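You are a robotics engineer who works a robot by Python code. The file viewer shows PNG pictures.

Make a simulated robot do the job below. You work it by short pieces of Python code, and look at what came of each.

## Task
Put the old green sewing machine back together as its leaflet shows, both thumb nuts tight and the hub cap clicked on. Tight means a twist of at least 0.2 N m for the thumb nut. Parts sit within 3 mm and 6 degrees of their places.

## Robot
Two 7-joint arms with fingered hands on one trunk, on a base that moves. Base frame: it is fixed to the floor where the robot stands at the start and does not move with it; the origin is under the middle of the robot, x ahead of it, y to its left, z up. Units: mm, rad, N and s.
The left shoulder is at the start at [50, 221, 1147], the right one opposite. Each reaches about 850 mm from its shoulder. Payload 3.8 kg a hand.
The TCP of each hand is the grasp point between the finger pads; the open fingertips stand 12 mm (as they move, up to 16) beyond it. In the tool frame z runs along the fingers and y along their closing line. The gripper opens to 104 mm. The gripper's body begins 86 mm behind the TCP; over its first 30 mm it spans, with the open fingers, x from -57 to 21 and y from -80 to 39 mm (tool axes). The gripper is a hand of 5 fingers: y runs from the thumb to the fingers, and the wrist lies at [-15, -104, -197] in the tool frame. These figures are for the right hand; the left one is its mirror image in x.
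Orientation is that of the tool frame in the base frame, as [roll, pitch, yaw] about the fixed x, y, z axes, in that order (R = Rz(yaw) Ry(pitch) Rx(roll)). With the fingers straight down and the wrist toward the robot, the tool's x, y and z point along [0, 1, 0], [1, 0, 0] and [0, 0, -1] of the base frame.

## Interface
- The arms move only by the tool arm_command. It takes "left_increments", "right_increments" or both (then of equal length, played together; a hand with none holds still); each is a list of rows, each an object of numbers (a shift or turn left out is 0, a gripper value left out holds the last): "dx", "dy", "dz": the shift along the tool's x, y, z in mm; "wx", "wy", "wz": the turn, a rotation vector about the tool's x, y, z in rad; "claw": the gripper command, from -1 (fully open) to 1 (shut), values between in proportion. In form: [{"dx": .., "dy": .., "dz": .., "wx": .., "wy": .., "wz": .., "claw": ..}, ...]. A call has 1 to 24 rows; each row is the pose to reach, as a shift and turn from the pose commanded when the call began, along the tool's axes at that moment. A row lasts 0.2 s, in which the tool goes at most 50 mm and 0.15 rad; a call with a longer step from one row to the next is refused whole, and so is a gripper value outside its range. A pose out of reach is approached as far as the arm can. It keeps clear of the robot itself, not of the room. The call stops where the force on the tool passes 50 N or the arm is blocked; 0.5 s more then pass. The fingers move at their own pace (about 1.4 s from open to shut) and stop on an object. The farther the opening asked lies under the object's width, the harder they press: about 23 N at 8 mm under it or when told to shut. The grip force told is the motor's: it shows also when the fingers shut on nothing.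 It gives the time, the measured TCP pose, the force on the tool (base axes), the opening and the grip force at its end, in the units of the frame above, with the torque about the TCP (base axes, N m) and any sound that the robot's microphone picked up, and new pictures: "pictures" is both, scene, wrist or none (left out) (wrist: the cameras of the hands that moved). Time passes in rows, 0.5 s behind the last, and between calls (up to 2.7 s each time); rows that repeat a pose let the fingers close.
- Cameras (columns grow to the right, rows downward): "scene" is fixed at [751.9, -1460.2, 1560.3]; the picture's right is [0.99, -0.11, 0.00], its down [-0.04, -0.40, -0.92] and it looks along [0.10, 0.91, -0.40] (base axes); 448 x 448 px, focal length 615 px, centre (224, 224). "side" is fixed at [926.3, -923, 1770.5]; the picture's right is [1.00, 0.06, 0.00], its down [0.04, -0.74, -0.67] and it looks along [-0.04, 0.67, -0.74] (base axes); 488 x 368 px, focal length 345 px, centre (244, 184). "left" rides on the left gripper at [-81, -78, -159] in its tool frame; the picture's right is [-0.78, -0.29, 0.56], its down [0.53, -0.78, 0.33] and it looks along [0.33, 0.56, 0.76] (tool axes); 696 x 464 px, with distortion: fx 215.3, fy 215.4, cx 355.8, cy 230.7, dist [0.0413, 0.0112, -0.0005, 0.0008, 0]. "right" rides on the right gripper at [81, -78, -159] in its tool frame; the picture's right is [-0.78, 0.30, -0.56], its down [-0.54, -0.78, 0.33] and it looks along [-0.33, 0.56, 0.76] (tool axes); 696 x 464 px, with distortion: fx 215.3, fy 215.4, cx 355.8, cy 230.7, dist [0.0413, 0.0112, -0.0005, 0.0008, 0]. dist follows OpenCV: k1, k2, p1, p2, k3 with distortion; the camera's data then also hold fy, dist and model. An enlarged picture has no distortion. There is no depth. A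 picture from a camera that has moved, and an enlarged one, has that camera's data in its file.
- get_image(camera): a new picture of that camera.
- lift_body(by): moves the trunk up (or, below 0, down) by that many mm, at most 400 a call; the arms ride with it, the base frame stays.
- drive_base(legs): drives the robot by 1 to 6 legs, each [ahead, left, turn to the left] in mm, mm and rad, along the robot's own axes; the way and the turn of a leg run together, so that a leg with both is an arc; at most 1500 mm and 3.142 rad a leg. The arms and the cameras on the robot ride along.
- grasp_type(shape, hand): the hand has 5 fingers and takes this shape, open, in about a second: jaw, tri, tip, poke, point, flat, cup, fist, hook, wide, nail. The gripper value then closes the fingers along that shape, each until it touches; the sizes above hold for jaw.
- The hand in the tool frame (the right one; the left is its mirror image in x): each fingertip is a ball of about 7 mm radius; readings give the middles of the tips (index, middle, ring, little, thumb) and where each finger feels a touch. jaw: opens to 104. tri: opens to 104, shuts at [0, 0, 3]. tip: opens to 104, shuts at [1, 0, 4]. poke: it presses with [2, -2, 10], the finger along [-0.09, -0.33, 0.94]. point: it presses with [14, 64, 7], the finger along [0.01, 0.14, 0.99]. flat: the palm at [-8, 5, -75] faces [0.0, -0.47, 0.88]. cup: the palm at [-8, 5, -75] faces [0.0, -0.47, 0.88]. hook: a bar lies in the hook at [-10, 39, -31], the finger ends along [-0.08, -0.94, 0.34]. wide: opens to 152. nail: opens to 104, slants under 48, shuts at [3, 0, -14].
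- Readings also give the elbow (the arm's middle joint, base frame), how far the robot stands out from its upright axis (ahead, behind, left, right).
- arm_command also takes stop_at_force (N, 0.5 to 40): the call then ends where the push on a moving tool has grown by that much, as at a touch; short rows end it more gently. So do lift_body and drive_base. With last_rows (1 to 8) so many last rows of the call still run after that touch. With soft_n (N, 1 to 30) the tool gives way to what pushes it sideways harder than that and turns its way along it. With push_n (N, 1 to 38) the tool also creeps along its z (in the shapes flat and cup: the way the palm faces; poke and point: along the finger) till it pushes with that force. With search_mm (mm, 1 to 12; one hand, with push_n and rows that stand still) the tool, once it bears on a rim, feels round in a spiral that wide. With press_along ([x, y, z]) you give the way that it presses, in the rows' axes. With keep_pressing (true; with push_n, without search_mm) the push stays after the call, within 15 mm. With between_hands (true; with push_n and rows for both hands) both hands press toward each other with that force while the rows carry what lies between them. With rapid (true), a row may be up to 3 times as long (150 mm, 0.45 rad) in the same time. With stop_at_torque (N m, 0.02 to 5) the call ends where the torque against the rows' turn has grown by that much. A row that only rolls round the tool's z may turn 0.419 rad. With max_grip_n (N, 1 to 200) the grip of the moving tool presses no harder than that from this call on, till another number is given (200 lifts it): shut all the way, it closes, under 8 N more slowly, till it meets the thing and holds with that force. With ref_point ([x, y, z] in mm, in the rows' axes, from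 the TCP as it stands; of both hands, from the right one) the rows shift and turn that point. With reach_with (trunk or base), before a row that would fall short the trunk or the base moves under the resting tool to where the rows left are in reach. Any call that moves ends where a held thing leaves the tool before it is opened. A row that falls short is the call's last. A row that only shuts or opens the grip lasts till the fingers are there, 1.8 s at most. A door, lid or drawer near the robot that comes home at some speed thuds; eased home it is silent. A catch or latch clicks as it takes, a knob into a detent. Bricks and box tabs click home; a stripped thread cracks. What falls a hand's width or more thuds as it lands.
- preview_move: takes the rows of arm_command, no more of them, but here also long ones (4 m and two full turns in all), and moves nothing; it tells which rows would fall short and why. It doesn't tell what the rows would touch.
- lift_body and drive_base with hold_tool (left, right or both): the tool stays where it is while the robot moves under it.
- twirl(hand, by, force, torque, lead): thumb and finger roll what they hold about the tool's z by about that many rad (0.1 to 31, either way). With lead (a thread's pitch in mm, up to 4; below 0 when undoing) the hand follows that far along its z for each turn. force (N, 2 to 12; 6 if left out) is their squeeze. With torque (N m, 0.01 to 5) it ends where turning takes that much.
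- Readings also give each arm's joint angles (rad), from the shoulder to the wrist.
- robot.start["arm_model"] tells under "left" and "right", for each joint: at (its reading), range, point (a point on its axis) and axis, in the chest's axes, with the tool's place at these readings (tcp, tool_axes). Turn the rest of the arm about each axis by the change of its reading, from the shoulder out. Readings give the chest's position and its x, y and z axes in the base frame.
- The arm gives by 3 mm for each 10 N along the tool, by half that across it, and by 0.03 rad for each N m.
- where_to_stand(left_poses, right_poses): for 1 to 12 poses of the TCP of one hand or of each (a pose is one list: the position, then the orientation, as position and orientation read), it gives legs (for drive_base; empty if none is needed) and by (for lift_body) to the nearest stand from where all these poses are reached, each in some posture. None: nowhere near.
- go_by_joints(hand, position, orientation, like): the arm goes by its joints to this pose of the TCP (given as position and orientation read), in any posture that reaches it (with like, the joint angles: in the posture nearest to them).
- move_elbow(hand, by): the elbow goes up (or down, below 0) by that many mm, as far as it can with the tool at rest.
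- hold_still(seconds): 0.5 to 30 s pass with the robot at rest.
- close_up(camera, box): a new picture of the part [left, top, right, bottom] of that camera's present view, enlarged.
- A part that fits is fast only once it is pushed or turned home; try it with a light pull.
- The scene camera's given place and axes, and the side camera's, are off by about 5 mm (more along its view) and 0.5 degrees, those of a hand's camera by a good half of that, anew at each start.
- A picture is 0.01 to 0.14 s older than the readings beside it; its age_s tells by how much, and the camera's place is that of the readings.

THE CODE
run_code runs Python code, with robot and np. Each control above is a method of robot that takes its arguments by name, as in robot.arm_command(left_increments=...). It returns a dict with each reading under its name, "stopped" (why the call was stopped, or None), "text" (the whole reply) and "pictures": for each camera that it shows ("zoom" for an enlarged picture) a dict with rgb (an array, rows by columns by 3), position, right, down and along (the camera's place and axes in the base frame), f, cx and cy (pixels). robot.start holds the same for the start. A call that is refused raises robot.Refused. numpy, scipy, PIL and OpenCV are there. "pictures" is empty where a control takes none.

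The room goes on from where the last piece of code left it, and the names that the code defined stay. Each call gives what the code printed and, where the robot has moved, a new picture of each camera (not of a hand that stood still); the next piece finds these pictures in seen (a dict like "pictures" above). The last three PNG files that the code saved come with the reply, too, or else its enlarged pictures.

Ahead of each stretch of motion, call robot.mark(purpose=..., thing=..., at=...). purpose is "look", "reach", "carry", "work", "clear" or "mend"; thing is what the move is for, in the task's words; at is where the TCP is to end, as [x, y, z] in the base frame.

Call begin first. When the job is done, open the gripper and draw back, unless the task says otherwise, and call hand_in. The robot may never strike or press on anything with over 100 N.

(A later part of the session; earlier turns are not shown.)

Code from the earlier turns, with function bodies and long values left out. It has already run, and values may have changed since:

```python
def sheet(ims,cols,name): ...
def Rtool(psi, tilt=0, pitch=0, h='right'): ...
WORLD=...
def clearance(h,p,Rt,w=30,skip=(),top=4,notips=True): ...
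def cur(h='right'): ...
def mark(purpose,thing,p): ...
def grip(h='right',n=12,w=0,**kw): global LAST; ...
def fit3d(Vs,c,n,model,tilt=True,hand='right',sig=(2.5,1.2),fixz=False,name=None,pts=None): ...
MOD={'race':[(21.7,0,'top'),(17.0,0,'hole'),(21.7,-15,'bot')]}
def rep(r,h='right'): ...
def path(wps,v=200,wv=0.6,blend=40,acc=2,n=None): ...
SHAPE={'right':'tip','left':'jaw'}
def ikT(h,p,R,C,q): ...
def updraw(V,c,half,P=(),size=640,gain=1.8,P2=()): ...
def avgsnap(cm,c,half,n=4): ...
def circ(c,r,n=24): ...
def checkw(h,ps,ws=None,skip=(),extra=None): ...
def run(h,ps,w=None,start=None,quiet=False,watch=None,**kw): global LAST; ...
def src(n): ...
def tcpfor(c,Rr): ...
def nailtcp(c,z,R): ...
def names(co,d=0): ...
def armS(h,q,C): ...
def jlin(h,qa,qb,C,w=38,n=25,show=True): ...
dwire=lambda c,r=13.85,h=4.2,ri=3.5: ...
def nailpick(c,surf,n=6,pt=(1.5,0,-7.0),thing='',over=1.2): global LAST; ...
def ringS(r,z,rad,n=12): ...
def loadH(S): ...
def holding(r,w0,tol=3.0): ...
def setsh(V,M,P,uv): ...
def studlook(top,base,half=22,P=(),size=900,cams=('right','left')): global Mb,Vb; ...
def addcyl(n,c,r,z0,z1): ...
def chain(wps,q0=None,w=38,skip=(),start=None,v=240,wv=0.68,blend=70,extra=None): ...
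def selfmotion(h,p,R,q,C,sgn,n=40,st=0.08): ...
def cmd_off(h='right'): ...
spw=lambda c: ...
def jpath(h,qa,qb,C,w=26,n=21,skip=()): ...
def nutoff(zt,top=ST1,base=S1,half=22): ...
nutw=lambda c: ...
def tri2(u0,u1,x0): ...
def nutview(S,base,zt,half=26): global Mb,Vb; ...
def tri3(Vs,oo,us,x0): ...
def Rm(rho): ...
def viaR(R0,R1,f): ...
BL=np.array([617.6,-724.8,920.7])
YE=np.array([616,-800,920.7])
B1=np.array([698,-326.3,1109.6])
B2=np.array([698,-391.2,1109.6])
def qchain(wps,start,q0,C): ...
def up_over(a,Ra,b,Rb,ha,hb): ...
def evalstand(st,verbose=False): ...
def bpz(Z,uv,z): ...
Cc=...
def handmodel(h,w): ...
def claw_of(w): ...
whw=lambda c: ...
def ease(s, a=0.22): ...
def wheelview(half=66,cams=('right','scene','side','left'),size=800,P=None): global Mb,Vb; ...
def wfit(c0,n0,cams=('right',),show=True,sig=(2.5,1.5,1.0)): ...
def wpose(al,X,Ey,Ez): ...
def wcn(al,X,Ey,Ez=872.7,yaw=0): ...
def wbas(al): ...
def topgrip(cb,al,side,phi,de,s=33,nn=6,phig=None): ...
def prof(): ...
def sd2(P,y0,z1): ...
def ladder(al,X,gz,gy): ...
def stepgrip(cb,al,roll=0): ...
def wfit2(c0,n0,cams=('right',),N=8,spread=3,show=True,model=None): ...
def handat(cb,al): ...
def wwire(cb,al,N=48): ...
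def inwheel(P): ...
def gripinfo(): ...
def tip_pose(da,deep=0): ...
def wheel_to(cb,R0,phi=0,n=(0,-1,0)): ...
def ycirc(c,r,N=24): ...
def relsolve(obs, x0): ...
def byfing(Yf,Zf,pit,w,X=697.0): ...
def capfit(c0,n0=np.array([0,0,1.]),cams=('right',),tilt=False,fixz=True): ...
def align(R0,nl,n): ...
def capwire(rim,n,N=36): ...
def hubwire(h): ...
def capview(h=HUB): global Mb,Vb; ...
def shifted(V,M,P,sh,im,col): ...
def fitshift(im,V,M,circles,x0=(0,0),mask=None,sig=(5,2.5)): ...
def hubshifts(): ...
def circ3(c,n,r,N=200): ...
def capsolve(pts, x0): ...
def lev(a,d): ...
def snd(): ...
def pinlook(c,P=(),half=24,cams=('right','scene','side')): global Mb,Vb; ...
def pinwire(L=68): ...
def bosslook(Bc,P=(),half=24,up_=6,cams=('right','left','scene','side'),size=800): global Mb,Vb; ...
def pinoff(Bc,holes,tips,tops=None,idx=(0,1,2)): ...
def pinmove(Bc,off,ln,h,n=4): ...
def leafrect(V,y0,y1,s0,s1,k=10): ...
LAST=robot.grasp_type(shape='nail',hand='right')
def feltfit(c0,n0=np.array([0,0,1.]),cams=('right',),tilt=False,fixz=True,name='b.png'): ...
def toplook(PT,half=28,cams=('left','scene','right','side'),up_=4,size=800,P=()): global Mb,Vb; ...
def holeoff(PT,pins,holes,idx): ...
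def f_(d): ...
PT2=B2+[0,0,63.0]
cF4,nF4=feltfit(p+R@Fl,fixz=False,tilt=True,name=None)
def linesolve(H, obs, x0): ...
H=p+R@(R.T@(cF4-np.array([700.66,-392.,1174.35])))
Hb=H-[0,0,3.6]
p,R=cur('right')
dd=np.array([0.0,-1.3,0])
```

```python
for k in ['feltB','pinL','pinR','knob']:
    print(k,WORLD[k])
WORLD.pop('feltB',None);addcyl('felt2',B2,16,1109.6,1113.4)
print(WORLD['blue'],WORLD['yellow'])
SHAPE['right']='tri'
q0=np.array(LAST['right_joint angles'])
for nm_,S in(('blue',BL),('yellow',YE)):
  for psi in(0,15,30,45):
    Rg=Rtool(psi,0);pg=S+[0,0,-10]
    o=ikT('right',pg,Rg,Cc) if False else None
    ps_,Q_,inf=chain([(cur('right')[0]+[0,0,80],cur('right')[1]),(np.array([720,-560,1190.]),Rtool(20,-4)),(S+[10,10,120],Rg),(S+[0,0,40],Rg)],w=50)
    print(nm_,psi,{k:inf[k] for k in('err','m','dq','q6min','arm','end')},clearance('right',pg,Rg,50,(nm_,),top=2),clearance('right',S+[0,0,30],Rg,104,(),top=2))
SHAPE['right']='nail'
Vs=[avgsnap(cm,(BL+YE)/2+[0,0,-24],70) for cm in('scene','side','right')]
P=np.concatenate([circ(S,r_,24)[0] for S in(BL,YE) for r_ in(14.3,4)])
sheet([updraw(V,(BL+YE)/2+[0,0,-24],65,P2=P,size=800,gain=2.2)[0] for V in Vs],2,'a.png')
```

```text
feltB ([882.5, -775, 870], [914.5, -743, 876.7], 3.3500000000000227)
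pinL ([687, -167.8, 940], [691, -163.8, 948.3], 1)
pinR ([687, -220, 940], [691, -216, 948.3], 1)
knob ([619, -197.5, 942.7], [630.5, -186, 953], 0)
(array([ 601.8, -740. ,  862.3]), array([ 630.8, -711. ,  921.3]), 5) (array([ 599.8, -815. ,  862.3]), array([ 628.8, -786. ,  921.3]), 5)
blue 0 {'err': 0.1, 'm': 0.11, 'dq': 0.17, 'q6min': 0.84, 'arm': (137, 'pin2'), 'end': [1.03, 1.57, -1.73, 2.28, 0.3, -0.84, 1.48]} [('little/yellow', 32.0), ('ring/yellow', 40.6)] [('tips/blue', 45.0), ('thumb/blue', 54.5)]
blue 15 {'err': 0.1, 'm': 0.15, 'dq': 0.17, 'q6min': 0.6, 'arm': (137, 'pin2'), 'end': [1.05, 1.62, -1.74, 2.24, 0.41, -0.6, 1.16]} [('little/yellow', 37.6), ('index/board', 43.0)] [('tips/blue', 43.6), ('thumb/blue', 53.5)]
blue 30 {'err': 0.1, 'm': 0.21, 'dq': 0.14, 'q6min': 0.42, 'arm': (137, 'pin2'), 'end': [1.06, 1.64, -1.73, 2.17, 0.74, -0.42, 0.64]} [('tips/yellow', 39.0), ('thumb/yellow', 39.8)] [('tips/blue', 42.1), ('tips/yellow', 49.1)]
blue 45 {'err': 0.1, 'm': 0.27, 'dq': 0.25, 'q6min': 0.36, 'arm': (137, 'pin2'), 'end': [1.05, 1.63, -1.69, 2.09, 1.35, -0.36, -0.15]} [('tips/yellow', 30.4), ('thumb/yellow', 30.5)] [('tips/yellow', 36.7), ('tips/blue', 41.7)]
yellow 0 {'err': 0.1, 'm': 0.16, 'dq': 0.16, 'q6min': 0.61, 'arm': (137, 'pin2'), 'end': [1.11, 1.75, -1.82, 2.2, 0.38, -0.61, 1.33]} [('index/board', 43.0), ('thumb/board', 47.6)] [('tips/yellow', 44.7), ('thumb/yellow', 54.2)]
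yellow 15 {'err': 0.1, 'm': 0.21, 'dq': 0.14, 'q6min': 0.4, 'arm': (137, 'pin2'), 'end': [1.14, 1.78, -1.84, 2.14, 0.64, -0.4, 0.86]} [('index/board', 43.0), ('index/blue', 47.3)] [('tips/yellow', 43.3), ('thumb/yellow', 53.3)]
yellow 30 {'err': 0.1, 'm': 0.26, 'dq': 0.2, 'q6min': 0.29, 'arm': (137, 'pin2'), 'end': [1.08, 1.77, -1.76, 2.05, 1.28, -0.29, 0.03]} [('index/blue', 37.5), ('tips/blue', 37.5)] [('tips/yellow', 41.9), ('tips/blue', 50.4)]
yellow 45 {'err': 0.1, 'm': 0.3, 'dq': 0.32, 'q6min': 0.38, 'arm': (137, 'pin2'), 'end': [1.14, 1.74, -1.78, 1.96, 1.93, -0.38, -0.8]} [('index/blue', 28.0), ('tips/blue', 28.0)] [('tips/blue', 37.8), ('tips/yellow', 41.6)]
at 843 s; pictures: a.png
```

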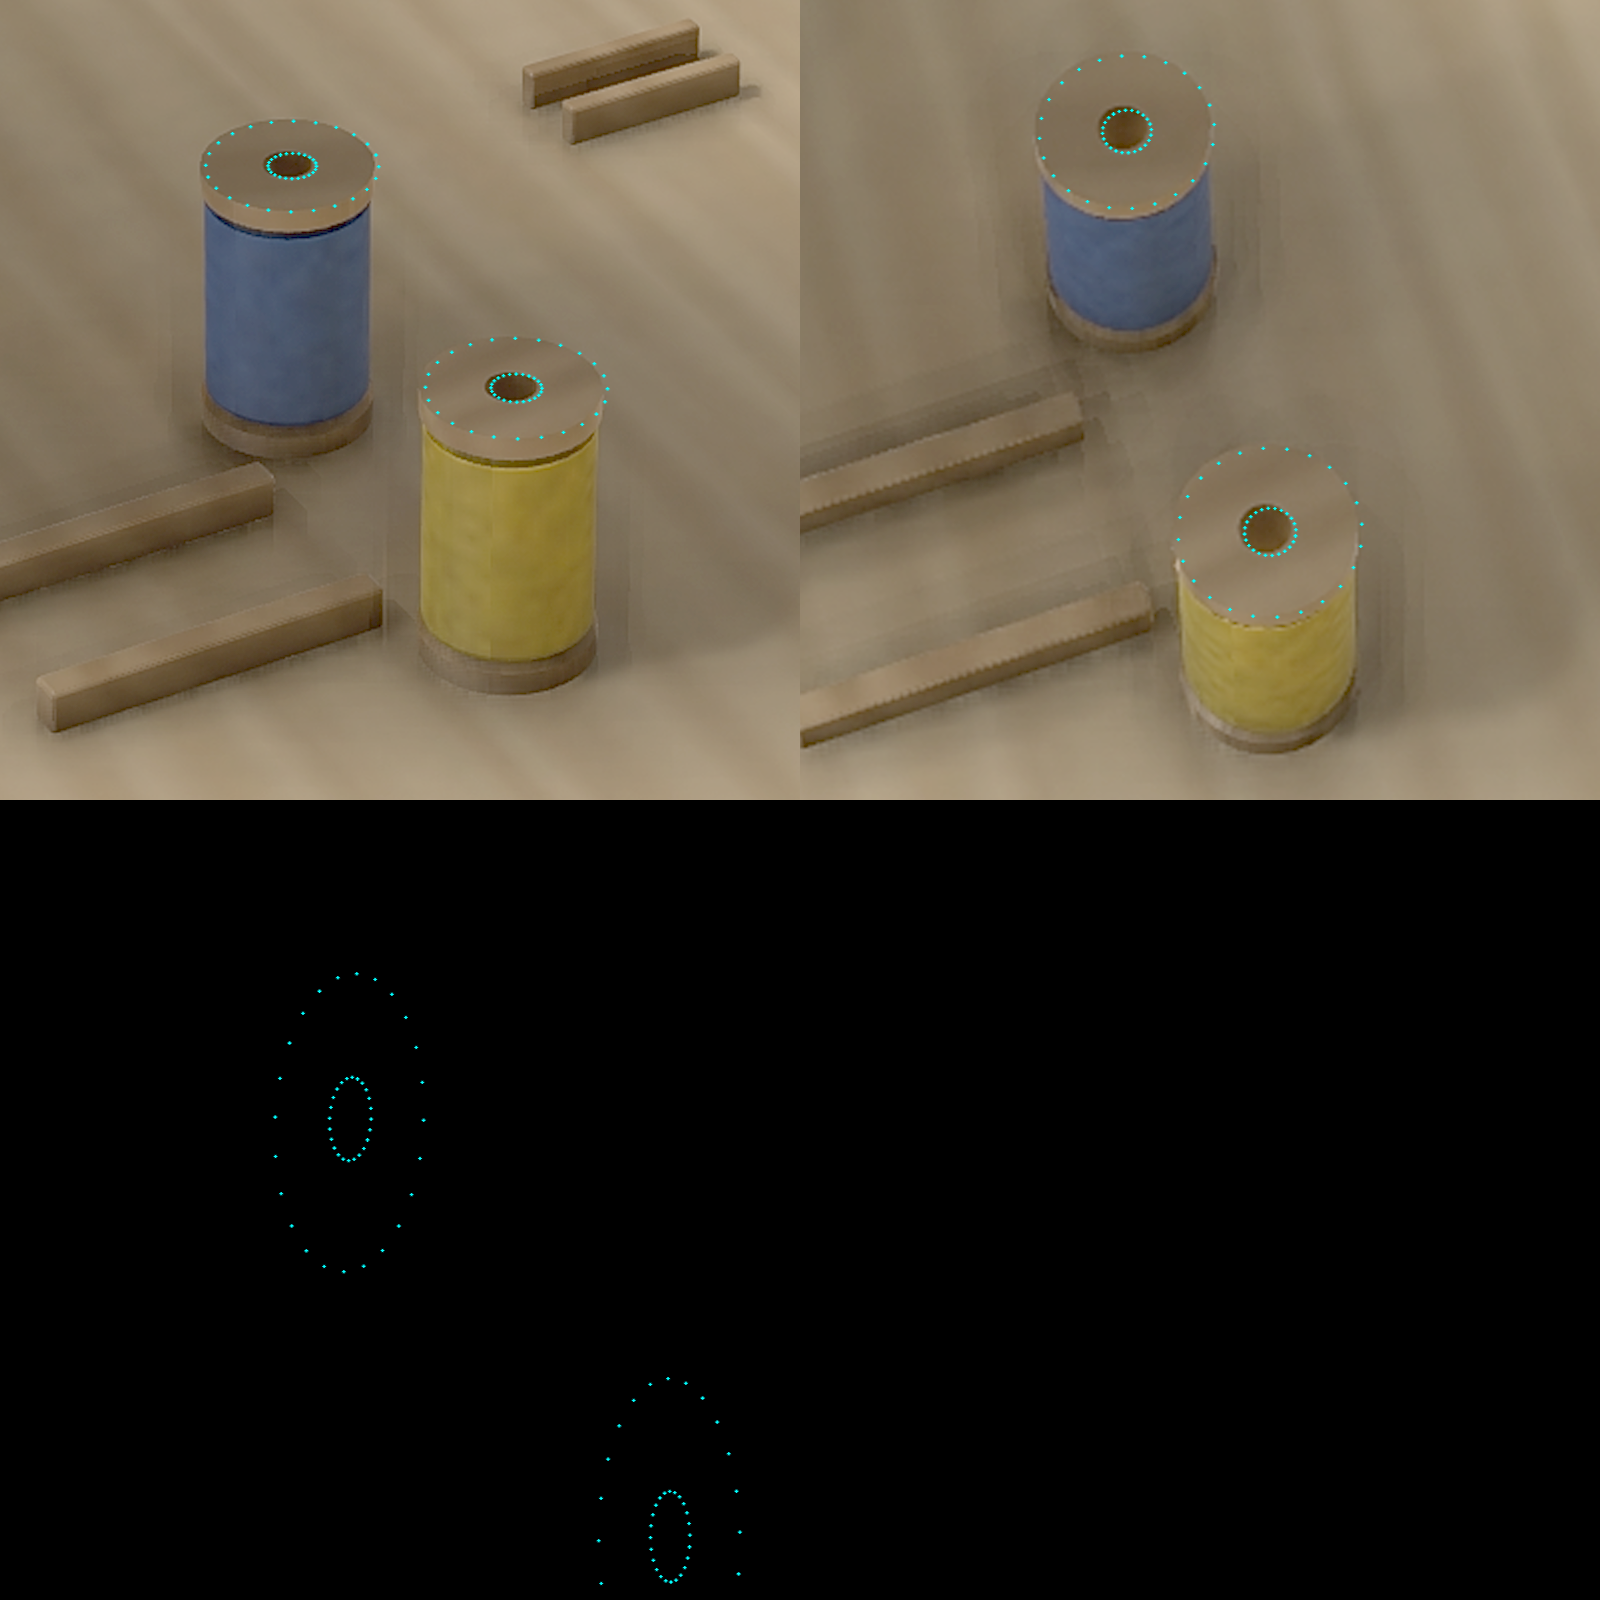

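```python
p,R=cur('right')
mark('clear','red felt',p+[0,0,80])
LAST=robot.arm_command(right_increments=[{'claw':claw_of(37)}]);rep(LAST,'right')
p,R=cur('right');Rg=Rtool(18,0)
wps=[(p+[0,0,92],R),(np.array([748,-490,1200.]),Rtool(22,-6)),(np.array([715,-640,1120.]),Rtool(19,-2)),(BL+[8,5,85],Rg),(BL+[0,0,36],Rg)]
ps,Q,info=chain(wps,w=37,blend=22);print(info)
checkw('right',ps)
for q,(a,b) in zip(Q,ps): print(a.round(0),q.round(2))
bosslook(B2,half=30,up_=10,cams=('right','left'))
```

```text
t=843.9 stop=None right p=[ 698.01 -390.04 1105.27] ang=(24.83, -8.51, -0.2) F=[ 0.6 -0.3 -0.8] M=[-0.02 -0.02 -0.01] open=36.8 grip=0.1 elbow=[ 541. -798. 1294.] q=[1.367, 0.67, -1.463, 1.918, 0.92, -1.15, 1.126]
   tips [0.5, 25.2, -13.0] [2.0, -26.3, -14.9] {'right_mean force': [-0.24, 0.21, -0.12], "right joints allow a turn about the tool's z of": [2.443, -3.316]}
   lag [ 0.6 -1.3  2.4]
{'n': 19, 'err': 0.1, 'm': 0.22, 'dq': 0.15, 'q6min': 0.56, 'arm': (137, 'pin2'), 'hand': ('tips/pin2', 33.9), 'end': [1.03, 1.62, -1.73, 2.22, 0.44, -0.56, 1.09]}
19 rows; hand [1, 1, 10, 33, 56, 91, 95, 101, 120, 149, 161, 159, 124, 91, 66, 53, 47, 45, 44] ('middle/pin2', 1.9) arm (137, 'pin2') ikerr 0.0 margin 0.2 end [ 1.04  1.64 -1.72  2.24  0.47 -0.57  1.06]
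  steps 45 0.027 every row is in reach
[ 698. -390. 1110.] [ 1.36  0.66 -1.47  1.91  0.91 -1.14  1.13]
[ 698. -390. 1124.] [ 1.38  0.66 -1.45  1.91  0.94 -1.16  1.12]
[ 698. -390. 1152.] [ 1.43  0.66 -1.42  1.92  1.   -1.21  1.1 ]
[ 700. -395. 1192.] [ 1.49  0.67 -1.38  1.91  1.08 -1.26  1.07]
[ 718. -430. 1198.] [ 1.49  0.75 -1.36  1.92  1.12 -1.25  1.  ]
[ 738. -470. 1199.] [ 1.49  0.85 -1.35  1.91  1.15 -1.23  0.91]
[ 744. -510. 1189.] [ 1.47  0.95 -1.35  1.94  1.16 -1.2   0.86]
[ 735. -549. 1169.] [ 1.43  1.08 -1.36  2.02  1.14 -1.15  0.83]
[ 726. -588. 1148.] [ 1.38  1.21 -1.38  2.08  1.12 -1.09  0.8 ]
[ 718. -627. 1127.] [ 1.34  1.33 -1.4   2.13  1.1  -1.02  0.76]
[ 699. -654. 1099.] [ 1.28  1.44 -1.44  2.19  1.04 -0.94  0.76]
[ 675. -676. 1068.] [ 1.22  1.54 -1.49  2.25  0.94 -0.84  0.79]
[ 650. -698. 1037.] [ 1.15  1.62 -1.55  2.28  0.83 -0.74  0.84]
[ 628. -717. 1005.] [ 1.09  1.67 -1.63  2.29  0.67 -0.64  0.92]
[ 621. -723.  979.] [ 1.05  1.65 -1.68  2.26  0.55 -0.59  1.01]
[ 619. -724.  965.] [ 1.04  1.63 -1.71  2.24  0.48 -0.57  1.06]
[ 618. -725.  960.] [ 1.03  1.63 -1.72  2.22  0.45 -0.56  1.08]
[ 618. -725.  957.] [ 1.03  1.62 -1.73  2.22  0.44 -0.56  1.09]
[ 618. -725.  957.] [ 1.03  1.62 -1.73  2.22  0.44 -0.56  1.09]
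at 844 s; pictures: scene, right, side, a.png
```

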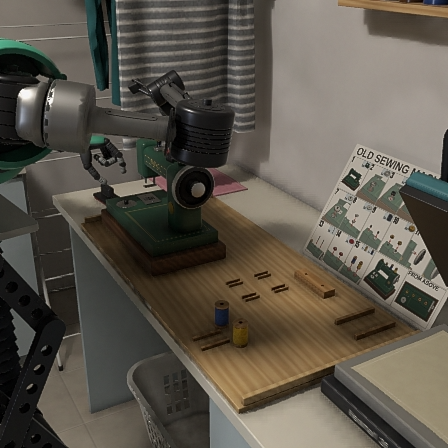

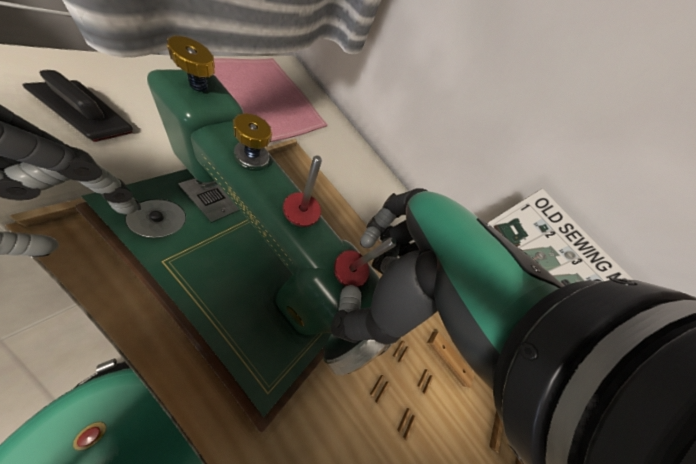

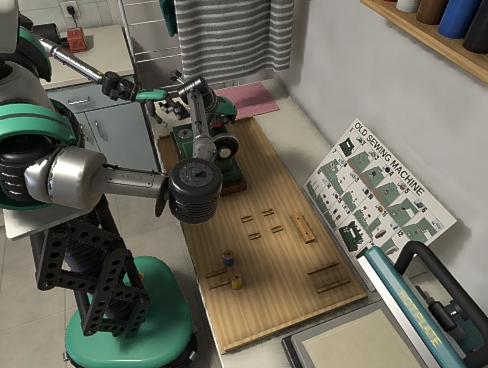

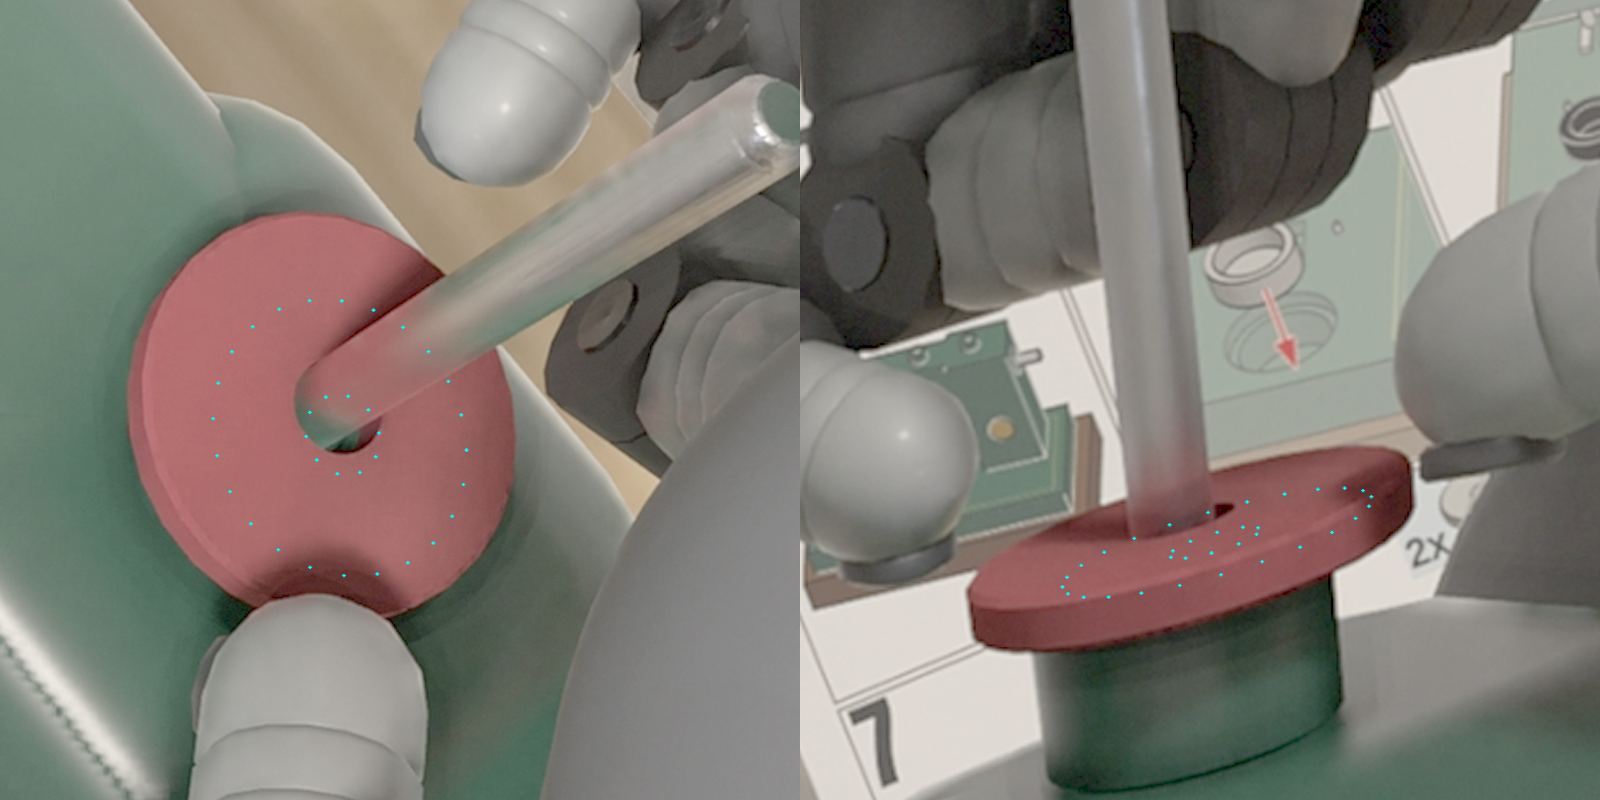

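```python
off=-R[:,0]*1.3;off[2]=0
ps2=[(a+off*(1 if i<5 else 0),b) for i,(a,b) in enumerate(ps)][:-1]
ps2=ps2[:2]+[((ps2[1][0]+ps2[2][0])/2,ps2[1][1]),(ps2[2][0]+[0,0,8],ps2[2][1])]+ps2[3:]
ps2[-1]=ps[-1]
checkw('right',ps2)
mark('reach','blue spool',BL+[0,0,36])
r=run('right',ps2,watch=0.5)
LAST=robot.grasp_type(shape='tri',hand='right');SHAPE['right']='tri';rep(LAST,'right');print(LAST['right_fingertips'])
```

```text
19 rows; hand [3, 3, 3, 13, 34, 56, 91, 95, 101, 120, 149, 161, 159, 124, 91, 66, 53, 47, 44] ('middle/pin2', 3.1) arm (138, 'pin2') ikerr 0.0 margin 0.2 end [ 1.04  1.64 -1.72  2.24  0.47 -0.57  1.06]
  steps 45 0.027 every row is in reach
t=848.1 stop=None right p=[ 618.38 -724.23  957.99] ang=(17.97, -0.36, 0.16) F=[ 1.3  0.7 -0.7] M=[-0.01  0.01  0.  ] open=35.7 grip=0.1 elbow=[ 331. -968. 1336.] q=[0.974, 1.641, -1.655, 2.236, 0.476, -0.55, 1.065]
   tips [1.6, 25.8, -12.7] [2.0, -26.3, -14.9] {"right joints allow a turn about the tool's z of": [2.269, -0.175]}
   lag [ 0.6 -1.7 -0.8]
t=849.0 stop=None right p=[ 618.27 -723.99  957.8 ] ang=(17.97, -0.35, 0.16) F=[-0.5  0.2  0.6] M=[-0.01  0.01 -0.01] open=95.7 grip=0.1 elbow=[ 332. -969. 1336.] q=[0.974, 1.641, -1.655, 2.234, 0.475, -0.552, 1.066]
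   tips [8.4, 55.5, 3.4] [0.8, -57.6, 1.5] {}
   lag [ 1.  -1.6 -0.9]
[[8.4, 55.5, 3.4], [-8.9, 52.8, 4.3], [-24.4, -7.0, -54.9], [-35.9, -8.4, -61.9], [0.8, -57.6, 1.5]]
at 849 s; pictures: scene, right, side
```

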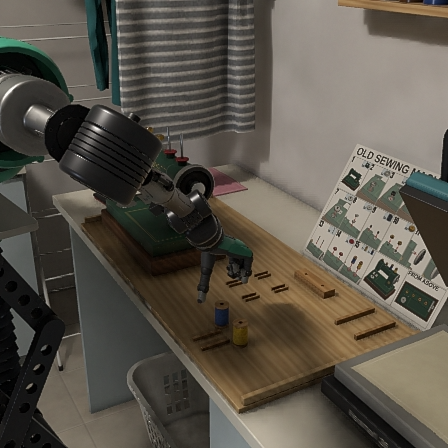

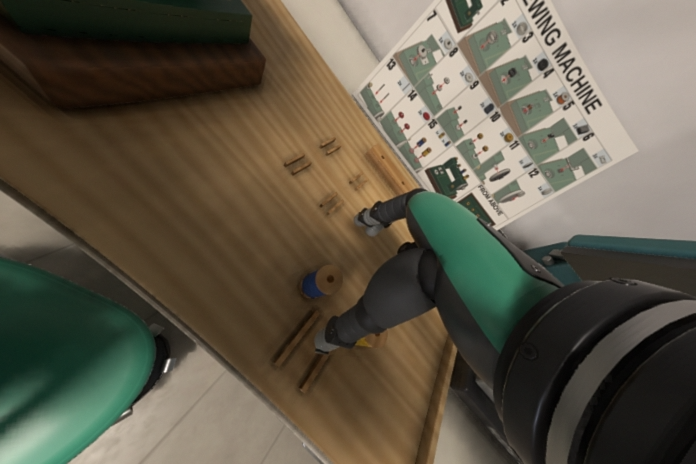

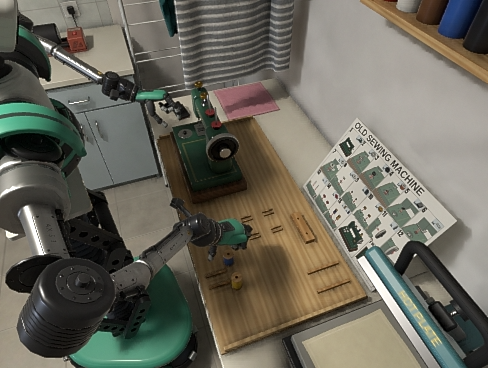

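```python
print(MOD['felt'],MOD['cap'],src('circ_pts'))
c=(B1+B2)/2+[0,0,30]
Vs=[avgsnap(cm,c,75) for cm in('left','scene','side')]
P=np.concatenate([circ(Bc+[0,0,z],3,10)[0] for Bc in(B1,B2) for z in(3.6,63)])
tl=[updraw(V,c,62,P2=P,size=800,gain=2.2)[0] for V in Vs]
V=avgsnap('right',BL+[0,0,-15],45)
tl.append(updraw(V,BL+[0,0,-15],40,P2=np.r_[circ(BL,14.3,24)[0],circ(BL,4,12)[0],circ(BL-[0,0,48],14.3,24)[0]],size=800,gain=2.2)[0])
sheet(tl,2,'a.png')
```

```text
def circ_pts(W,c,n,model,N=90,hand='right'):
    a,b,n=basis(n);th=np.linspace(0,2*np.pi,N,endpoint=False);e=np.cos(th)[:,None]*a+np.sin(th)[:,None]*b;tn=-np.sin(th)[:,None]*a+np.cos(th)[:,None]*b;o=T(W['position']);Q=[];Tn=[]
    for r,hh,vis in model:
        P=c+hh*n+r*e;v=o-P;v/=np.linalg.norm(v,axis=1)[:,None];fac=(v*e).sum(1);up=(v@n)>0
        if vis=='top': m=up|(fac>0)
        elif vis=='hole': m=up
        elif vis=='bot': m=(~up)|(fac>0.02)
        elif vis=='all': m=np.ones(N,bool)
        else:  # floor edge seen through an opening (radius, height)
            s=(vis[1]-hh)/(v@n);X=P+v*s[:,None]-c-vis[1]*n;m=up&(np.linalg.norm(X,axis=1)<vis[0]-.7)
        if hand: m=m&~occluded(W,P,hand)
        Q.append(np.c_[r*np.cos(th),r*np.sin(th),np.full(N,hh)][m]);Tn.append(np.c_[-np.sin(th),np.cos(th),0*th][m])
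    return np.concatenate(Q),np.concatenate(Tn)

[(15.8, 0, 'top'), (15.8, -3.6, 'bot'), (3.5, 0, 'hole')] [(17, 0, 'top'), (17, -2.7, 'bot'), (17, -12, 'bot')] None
at 852 s; pictures: a.png
```

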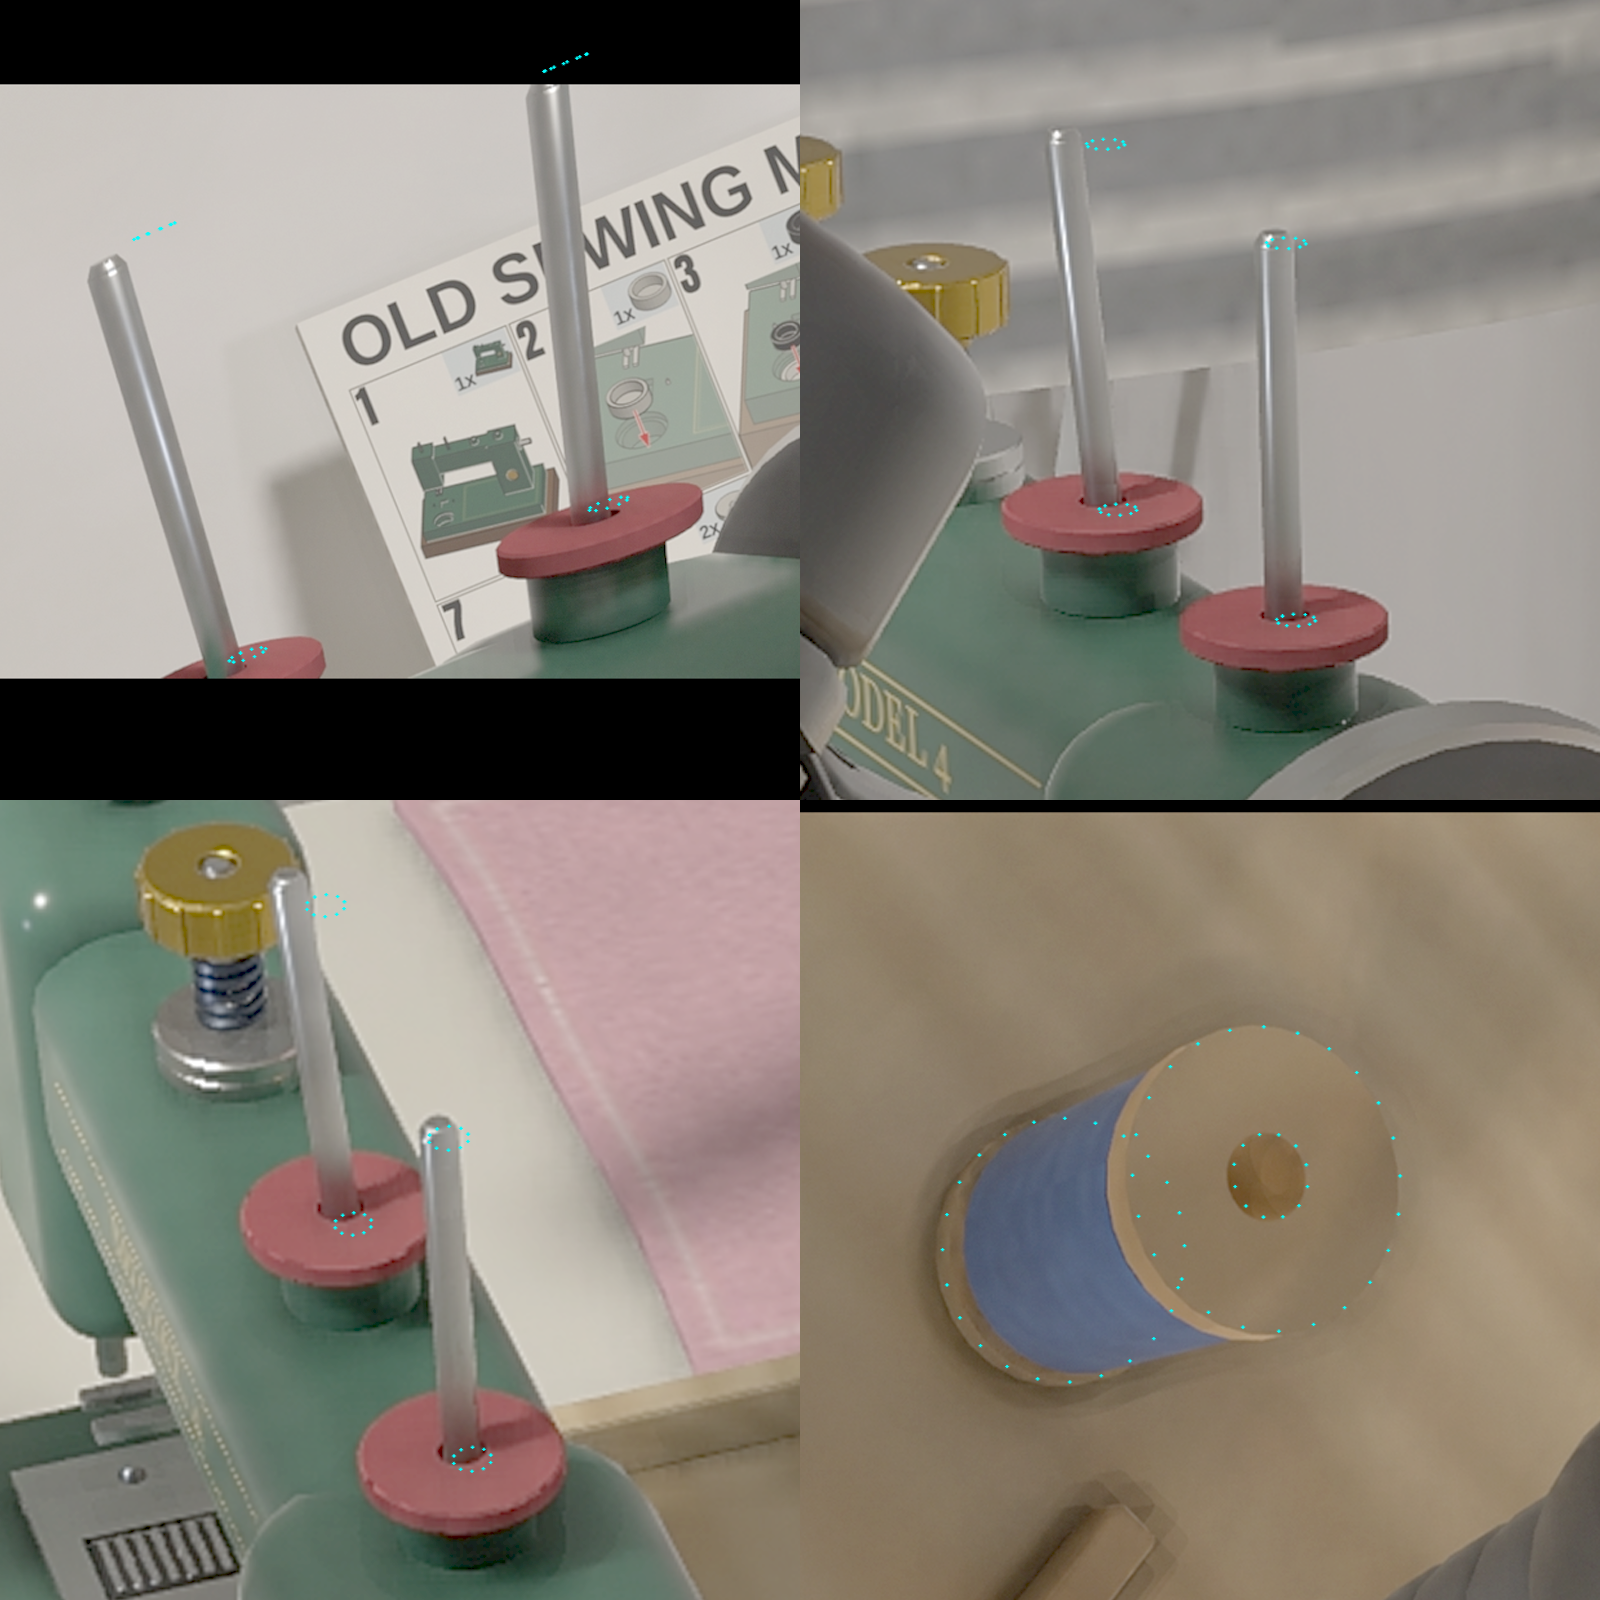

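```python
MOD['spool']=[(14.5,0,'top'),(14.5,-4,'bot'),(4.1,0,'hole'),(14.5,-48,'bot')]
def spoolfit(c0,n0=np.array([0,0,1.]),cams=('right',),tilt=False,fixz=True,name='b.png',sig=(6,2.5,1.2)):
    p,R=cur('right');Vs=[avgsnap(cm,c0-20*n0,48,n=3) for cm in cams]
    c,n,ims=fit3d(Vs,c0,n0,MOD['spool'],tilt=tilt,fixz=fixz,sig=sig);print(cams,c.round(1),n.round(3),'tool',(R.T@(c-p)).round(1),(R.T@n).round(3))
    if name: sheet([np.array(i) for i in ims],len(ims),name)
    return c,n
cS,_=spoolfit(BL)
spoolfit(BL,fixz=False,tilt=True,name=None)
for Bc,nm_ in((B1,'1'),(B2,'2')):
  for psi in(15,25,35,45):
    Rb=Rtool(psi,0);pe=Bc+[0,0,3.6+48-10.5]
    ps_,Q_,inf=chain([(BL+[15,10,120],Rtool(18,0)),(np.array([735,-600,1190.]),Rtool(20,0)),(np.array([740,-450,1255.]),Rb),(Bc+[0,0,135],Rb),(pe,Rb)],w=28)
    print(nm_,psi,{k:inf[k] for k in('err','m','dq','q6min','arm','end')},clearance('right',pe,Rb,44,('pin'+nm_,),top=3))
```

```text
('right',) [ 617.2 -724.5  920.7] [0. 0. 1.] tool [-0.4 -1.3 37.1] [ 0.006  0.003 -1.   ]
('right',) [ 618.2 -725.1  918.7] [-0.056  0.03   0.998] tool [-1.2 -0.5 39.1] [ 0.052 -0.041 -0.998]
1 15 {'err': 0.0, 'm': 0.18, 'dq': 0.17, 'q6min': 0.56, 'arm': (164, 'pin2'), 'end': [1.44, 0.32, -1.44, 1.71, 0.84, -1.49, 1.28]} [('tips/felt1', 28.9), ('little/pin2', 29.1), ('tips/boss1', 35.0)]
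1 25 {'err': 0.0, 'm': 0.18, 'dq': 0.17, 'q6min': 0.56, 'arm': (161, 'pin2'), 'end': [1.43, 0.37, -1.42, 1.73, 0.88, -1.38, 1.11]} [('tips/felt1', 28.3), ('little/pin2', 31.4), ('tips/boss1', 34.4)]
1 35 {'err': 0.0, 'm': 0.18, 'dq': 0.17, 'q6min': 0.56, 'arm': (158, 'pin2'), 'end': [1.42, 0.41, -1.41, 1.73, 0.94, -1.28, 0.91]} [('tips/felt1', 27.6), ('tips/boss1', 34.1), ('little/pin2', 35.0)]
1 45 {'err': 0.0, 'm': 0.18, 'dq': 0.17, 'q6min': 0.56, 'arm': (153, 'pin2'), 'end': [1.41, 0.44, -1.39, 1.72, 1.03, -1.19, 0.7]} [('tips/felt1', 27.3), ('tips/boss1', 34.0), ('thumb/pin2', 34.2)]
2 15 {'err': 0.0, 'm': 0.18, 'dq': 0.17, 'q6min': 0.56, 'arm': (171, 'pin2'), 'end': [1.41, 0.53, -1.41, 1.9, 0.85, -1.48, 1.25]} [('tips/felt2', 28.9), ('tips/boss2', 35.0), ('tips/pillar', 42.0)]
2 25 {'err': 0.1, 'm': 0.18, 'dq': 0.17, 'q6min': 0.56, 'arm': (171, 'pin2'), 'end': [1.4, 0.58, -1.39, 1.91, 0.9, -1.37, 1.06]} [('tips/felt2', 28.3), ('tips/boss2', 34.4), ('tips/wheel', 41.7)]
2 35 {'err': 0.1, 'm': 0.18, 'dq': 0.17, 'q6min': 0.56, 'arm': (171, 'pin2'), 'end': [1.38, 0.62, -1.37, 1.9, 0.97, -1.26, 0.86]} [('tips/felt2', 27.7), ('tips/boss2', 34.1), ('index/pin1', 37.1)]
2 45 {'err': 0.1, 'm': 0.18, 'dq': 0.17, 'q6min': 0.56, 'arm': (171, 'pin2'), 'end': [1.37, 0.65, -1.35, 1.88, 1.07, -1.18, 0.64]} [('tips/felt2', 27.4), ('index/pin1', 30.2), ('tips/pin1', 32.2)]
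at 855 s; pictures: b.png
```

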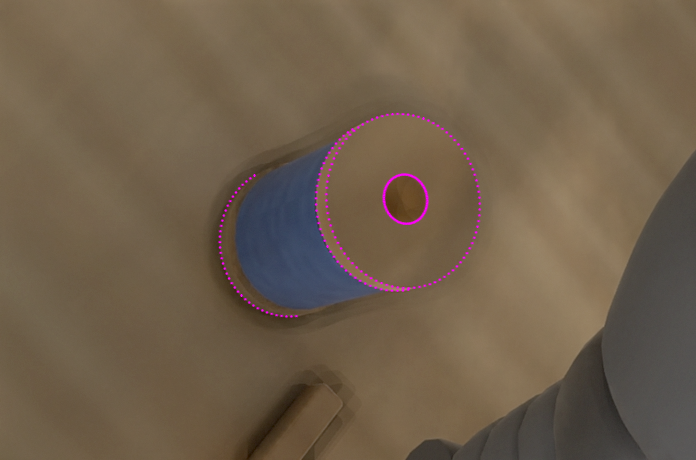

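```python
p,R=cur('right');Rg=Rtool(18,0)
pg=cS+[0,0,-10.5]-Rg@np.array([0,0.5,0])
mark('reach','blue spool',pg)
ps=path([(p,R),(pg,Rg)],v=70,wv=0.5)
print(len(ps))
r=run('right',ps,w=46)
cS2,_=spoolfit(cS);print(LAST['right_fingertips'])
```

```text
7
t=856.4 stop=None right p=[ 616.47 -725.29  908.36] ang=(17.92, 0.03, -0.34) F=[1.  0.1 0.7] M=[-0.01 -0.01 -0.03] open=45.8 grip=0.0 elbow=[ 354. -961. 1316.] q=[0.908, 1.538, -1.705, 2.126, 0.265, -0.515, 1.243]
   tips [9.0, 29.4, 3.7] [0.2, -31.2, 2.6] {"right joints allow a turn about the tool's z of": [2.269, -0.175]}
   lag [ 0.8 -1.2  1.6]
('right',) [ 616.7 -724.3  920.7] [0. 0. 1.] tool [  0.8   0.4 -12.3] [-0.001 -0.006 -1.   ]
[[9.0, 29.4, 3.7], [-9.6, 29.8, 4.0], [-24.4, -7.0, -54.9], [-35.9, -8.4, -61.9], [0.2, -31.2, 2.6]]
at 856 s; pictures: scene, right, side, b.png
```

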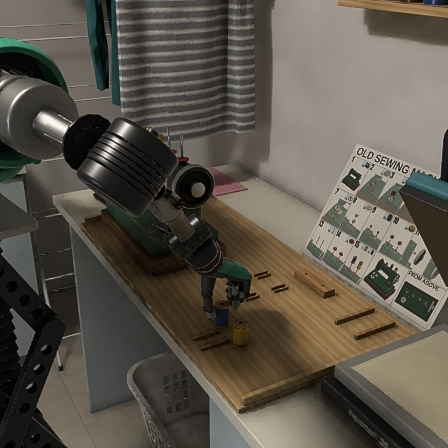

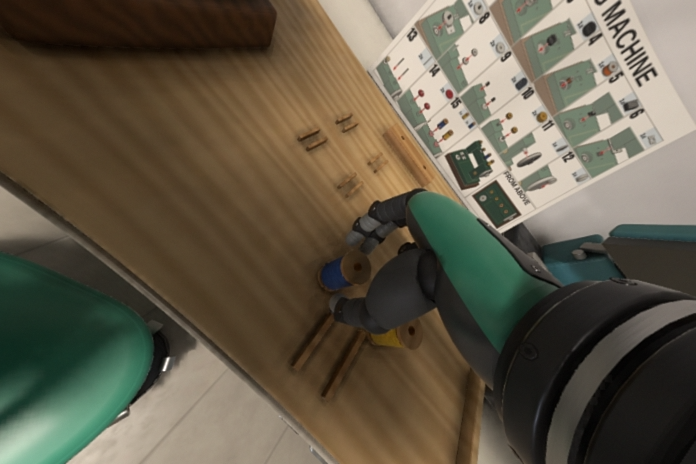

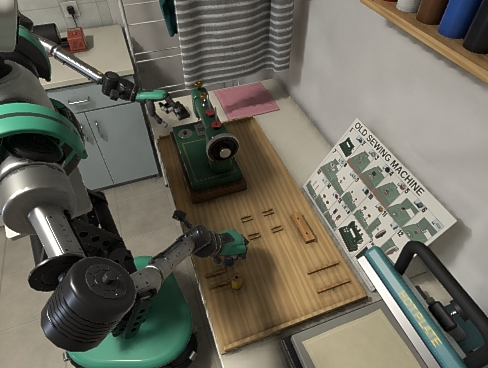

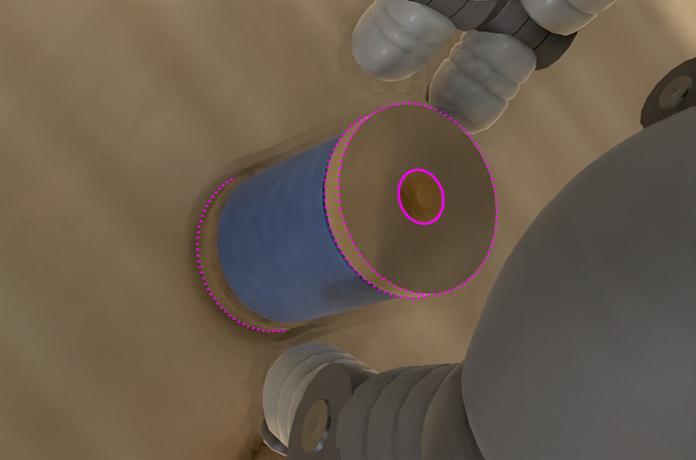

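```python
mark('reach','blue spool',cur('right')[0])
r=grip('right',n=7.5,w=0)
cS3,nS3=spoolfit(cS2,tilt=True);print(LAST['right_fingertips'])
```

```text
t=858.1 stop=None right p=[ 616.58 -725.47  908.51] ang=(17.91, 0.05, -0.32) F=[-0.4 -0.5  0.9] M=[0.03 0.04 0.01] open=20.7 grip=7.3 elbow=[ 354. -961. 1316.] q=[0.908, 1.538, -1.705, 2.126, 0.265, -0.515, 1.243]
   tips [8.2, 16.3, 4.5] [1.0, -20.1, 3.9] {'right_mean force': [-0.03, -0.02, 0.18], 'right_touch': [[5.4, 13.0, 4.1], [-7.5, 12.2, 4.3], None, None, [-1.4, -14.4, 3.2]], "right joints allow a turn about the tool's z of": [2.269, -0.175]}
   lag [ 0.4 -1.4  1.9]
('right',) [ 617.3 -724.9  920.7] [-0.066  0.049  0.997] tool [  0.3   0.8 -12.2] [ 0.066 -0.053 -0.996]
[[8.2, 16.3, 4.5], [-8.8, 17.4, 4.1], [-24.8, -6.4, -60.1], [-35.9, -7.1, -65.4], [1.0, -20.1, 3.9]]
at 858 s; pictures: scene, right, side, b.png
```

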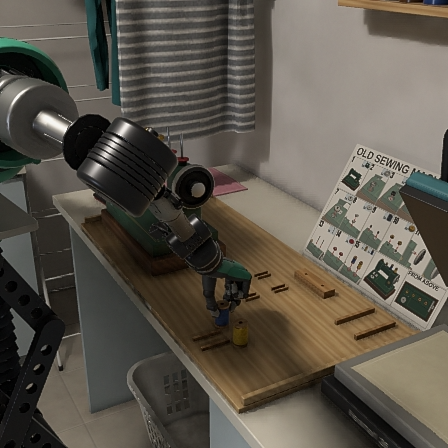

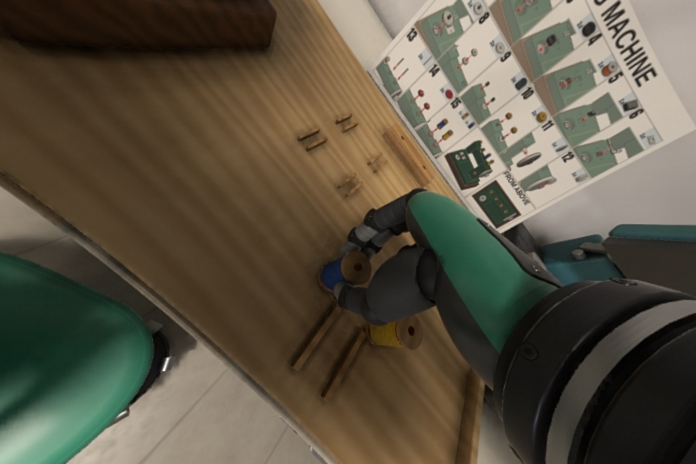

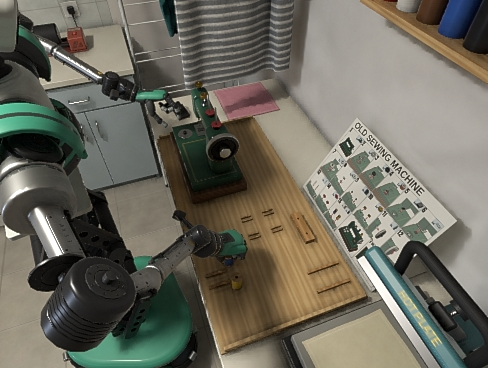

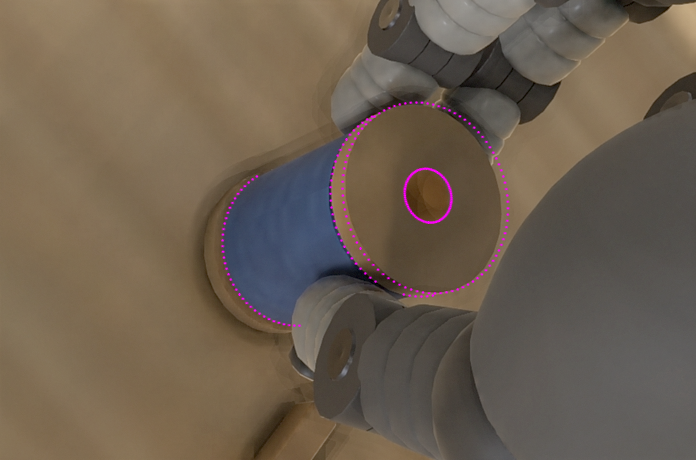

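```python
MOD['spool']=[(14.5,0,'top'),(14.5,-4,'bot'),(4.1,0,'hole'),(14.5,-48,'bot'),(13.7,-44,'bot')]
cS3,nS3=spoolfit(cS2,tilt=True,sig=(2.5,1.2))
p,R=cur('right');Sl=R.T@(cS3-p)
spoolS=np.array([[Sl[0]+9*np.cos(a),Sl[1]+9*np.sin(a),Sl[2]+z,6.5] for a in np.linspace(0,2*np.pi,8,endpoint=False) for z in(6,24,42)])
blueW=WORLD.pop('blue')
PT1=B1+[-2.7,4.4,62.6]
Rb=Rtool(30,0)
ph=PT1+[0,0,48+9]-Rb@Sl
wps=[(p+[0,0,60],R),(np.array([690,-680,1060.]),Rtool(20,0)),(np.array([748,-570,1210.]),Rtool(24,0)),(np.array([730,-430,1262.]),Rb),(ph+[3,-10,26],Rb),(ph,Rb)]
ps,Q,info=chain(wps,w=21,v=220,blend=50);print(info)
checkw('right',ps,extra=spoolS)
for q,(a,b) in zip(Q,ps): print(a.round(0),q.round(2))
```

```text
('right',) [ 617.  -724.8  920.7] [0.006 0.009 1.   ] tool [  0.5   0.5 -12.2] [ 0.006  0.003 -1.   ]
{'n': 21, 'err': 0.0, 'm': 0.27, 'dq': 0.2, 'q6min': 0.52, 'arm': (175, 'yellow'), 'hand': ('tips/pin1', 34.8), 'end': [1.55, 0.36, -1.36, 1.71, 1.04, -1.41, 0.99]}
21 rows; hand [4, 18, 45, 71, 107, 137, 164, 142, 126, 119, 104, 92, 84, 60, 46, 41, 27, 16, 10, 8, 7] ('load/board', 4.5) arm (175, 'yellow') ikerr 0.0 margin 0.25 end [ 1.56  0.35 -1.35  1.7   1.04 -1.42  0.98]
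  steps 43 0.03 every row is in reach
[ 617. -725.  914.] [ 0.9   1.53 -1.71  2.11  0.26 -0.52  1.25]
[ 617. -725.  928.] [ 0.92  1.56 -1.7   2.15  0.32 -0.53  1.2 ]
[ 618. -725.  955.] [ 0.96  1.61 -1.66  2.21  0.44 -0.56  1.09]
[ 634. -714.  991.] [ 1.02  1.62 -1.59  2.25  0.64 -0.63  0.95]
[ 660. -699. 1022.] [ 1.08  1.58 -1.51  2.23  0.8  -0.71  0.83]
[ 683. -681. 1054.] [ 1.14  1.51 -1.45  2.2   0.92 -0.81  0.76]
[ 700. -660. 1087.] [ 1.2   1.44 -1.39  2.17  1.01 -0.91  0.72]
[ 713. -636. 1121.] [ 1.27  1.35 -1.34  2.14  1.08 -1.02  0.7 ]
[ 726. -611. 1154.] [ 1.33  1.25 -1.3   2.09  1.13 -1.12  0.69]
[ 738. -586. 1187.] [ 1.4   1.15 -1.27  2.03  1.17 -1.21  0.68]
[ 744. -554. 1212.] [ 1.45  1.04 -1.25  1.97  1.19 -1.28  0.69]
[ 741. -516. 1230.] [ 1.49  0.92 -1.25  1.93  1.19 -1.33  0.72]
[ 736. -476. 1245.] [ 1.53  0.8  -1.25  1.88  1.19 -1.38  0.75]
[ 729. -435. 1255.] [ 1.56  0.68 -1.26  1.83  1.18 -1.41  0.79]
[ 718. -395. 1255.] [ 1.58  0.56 -1.28  1.79  1.15 -1.42  0.85]
[ 705. -354. 1247.] [ 1.58  0.45 -1.31  1.74  1.1  -1.43  0.92]
[ 698. -332. 1237.] [ 1.58  0.38 -1.34  1.71  1.08 -1.43  0.96]
[ 696. -326. 1225.] [ 1.56  0.37 -1.35  1.71  1.05 -1.42  0.97]
[ 695. -324. 1220.] [ 1.55  0.37 -1.36  1.71  1.04 -1.41  0.98]
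[ 695. -323. 1218.] [ 1.55  0.37 -1.36  1.71  1.04 -1.41  0.98]
[ 695. -323. 1217.] [ 1.55  0.36 -1.36  1.71  1.04 -1.41  0.99]
at 858 s; pictures: scene, side, b.png
```

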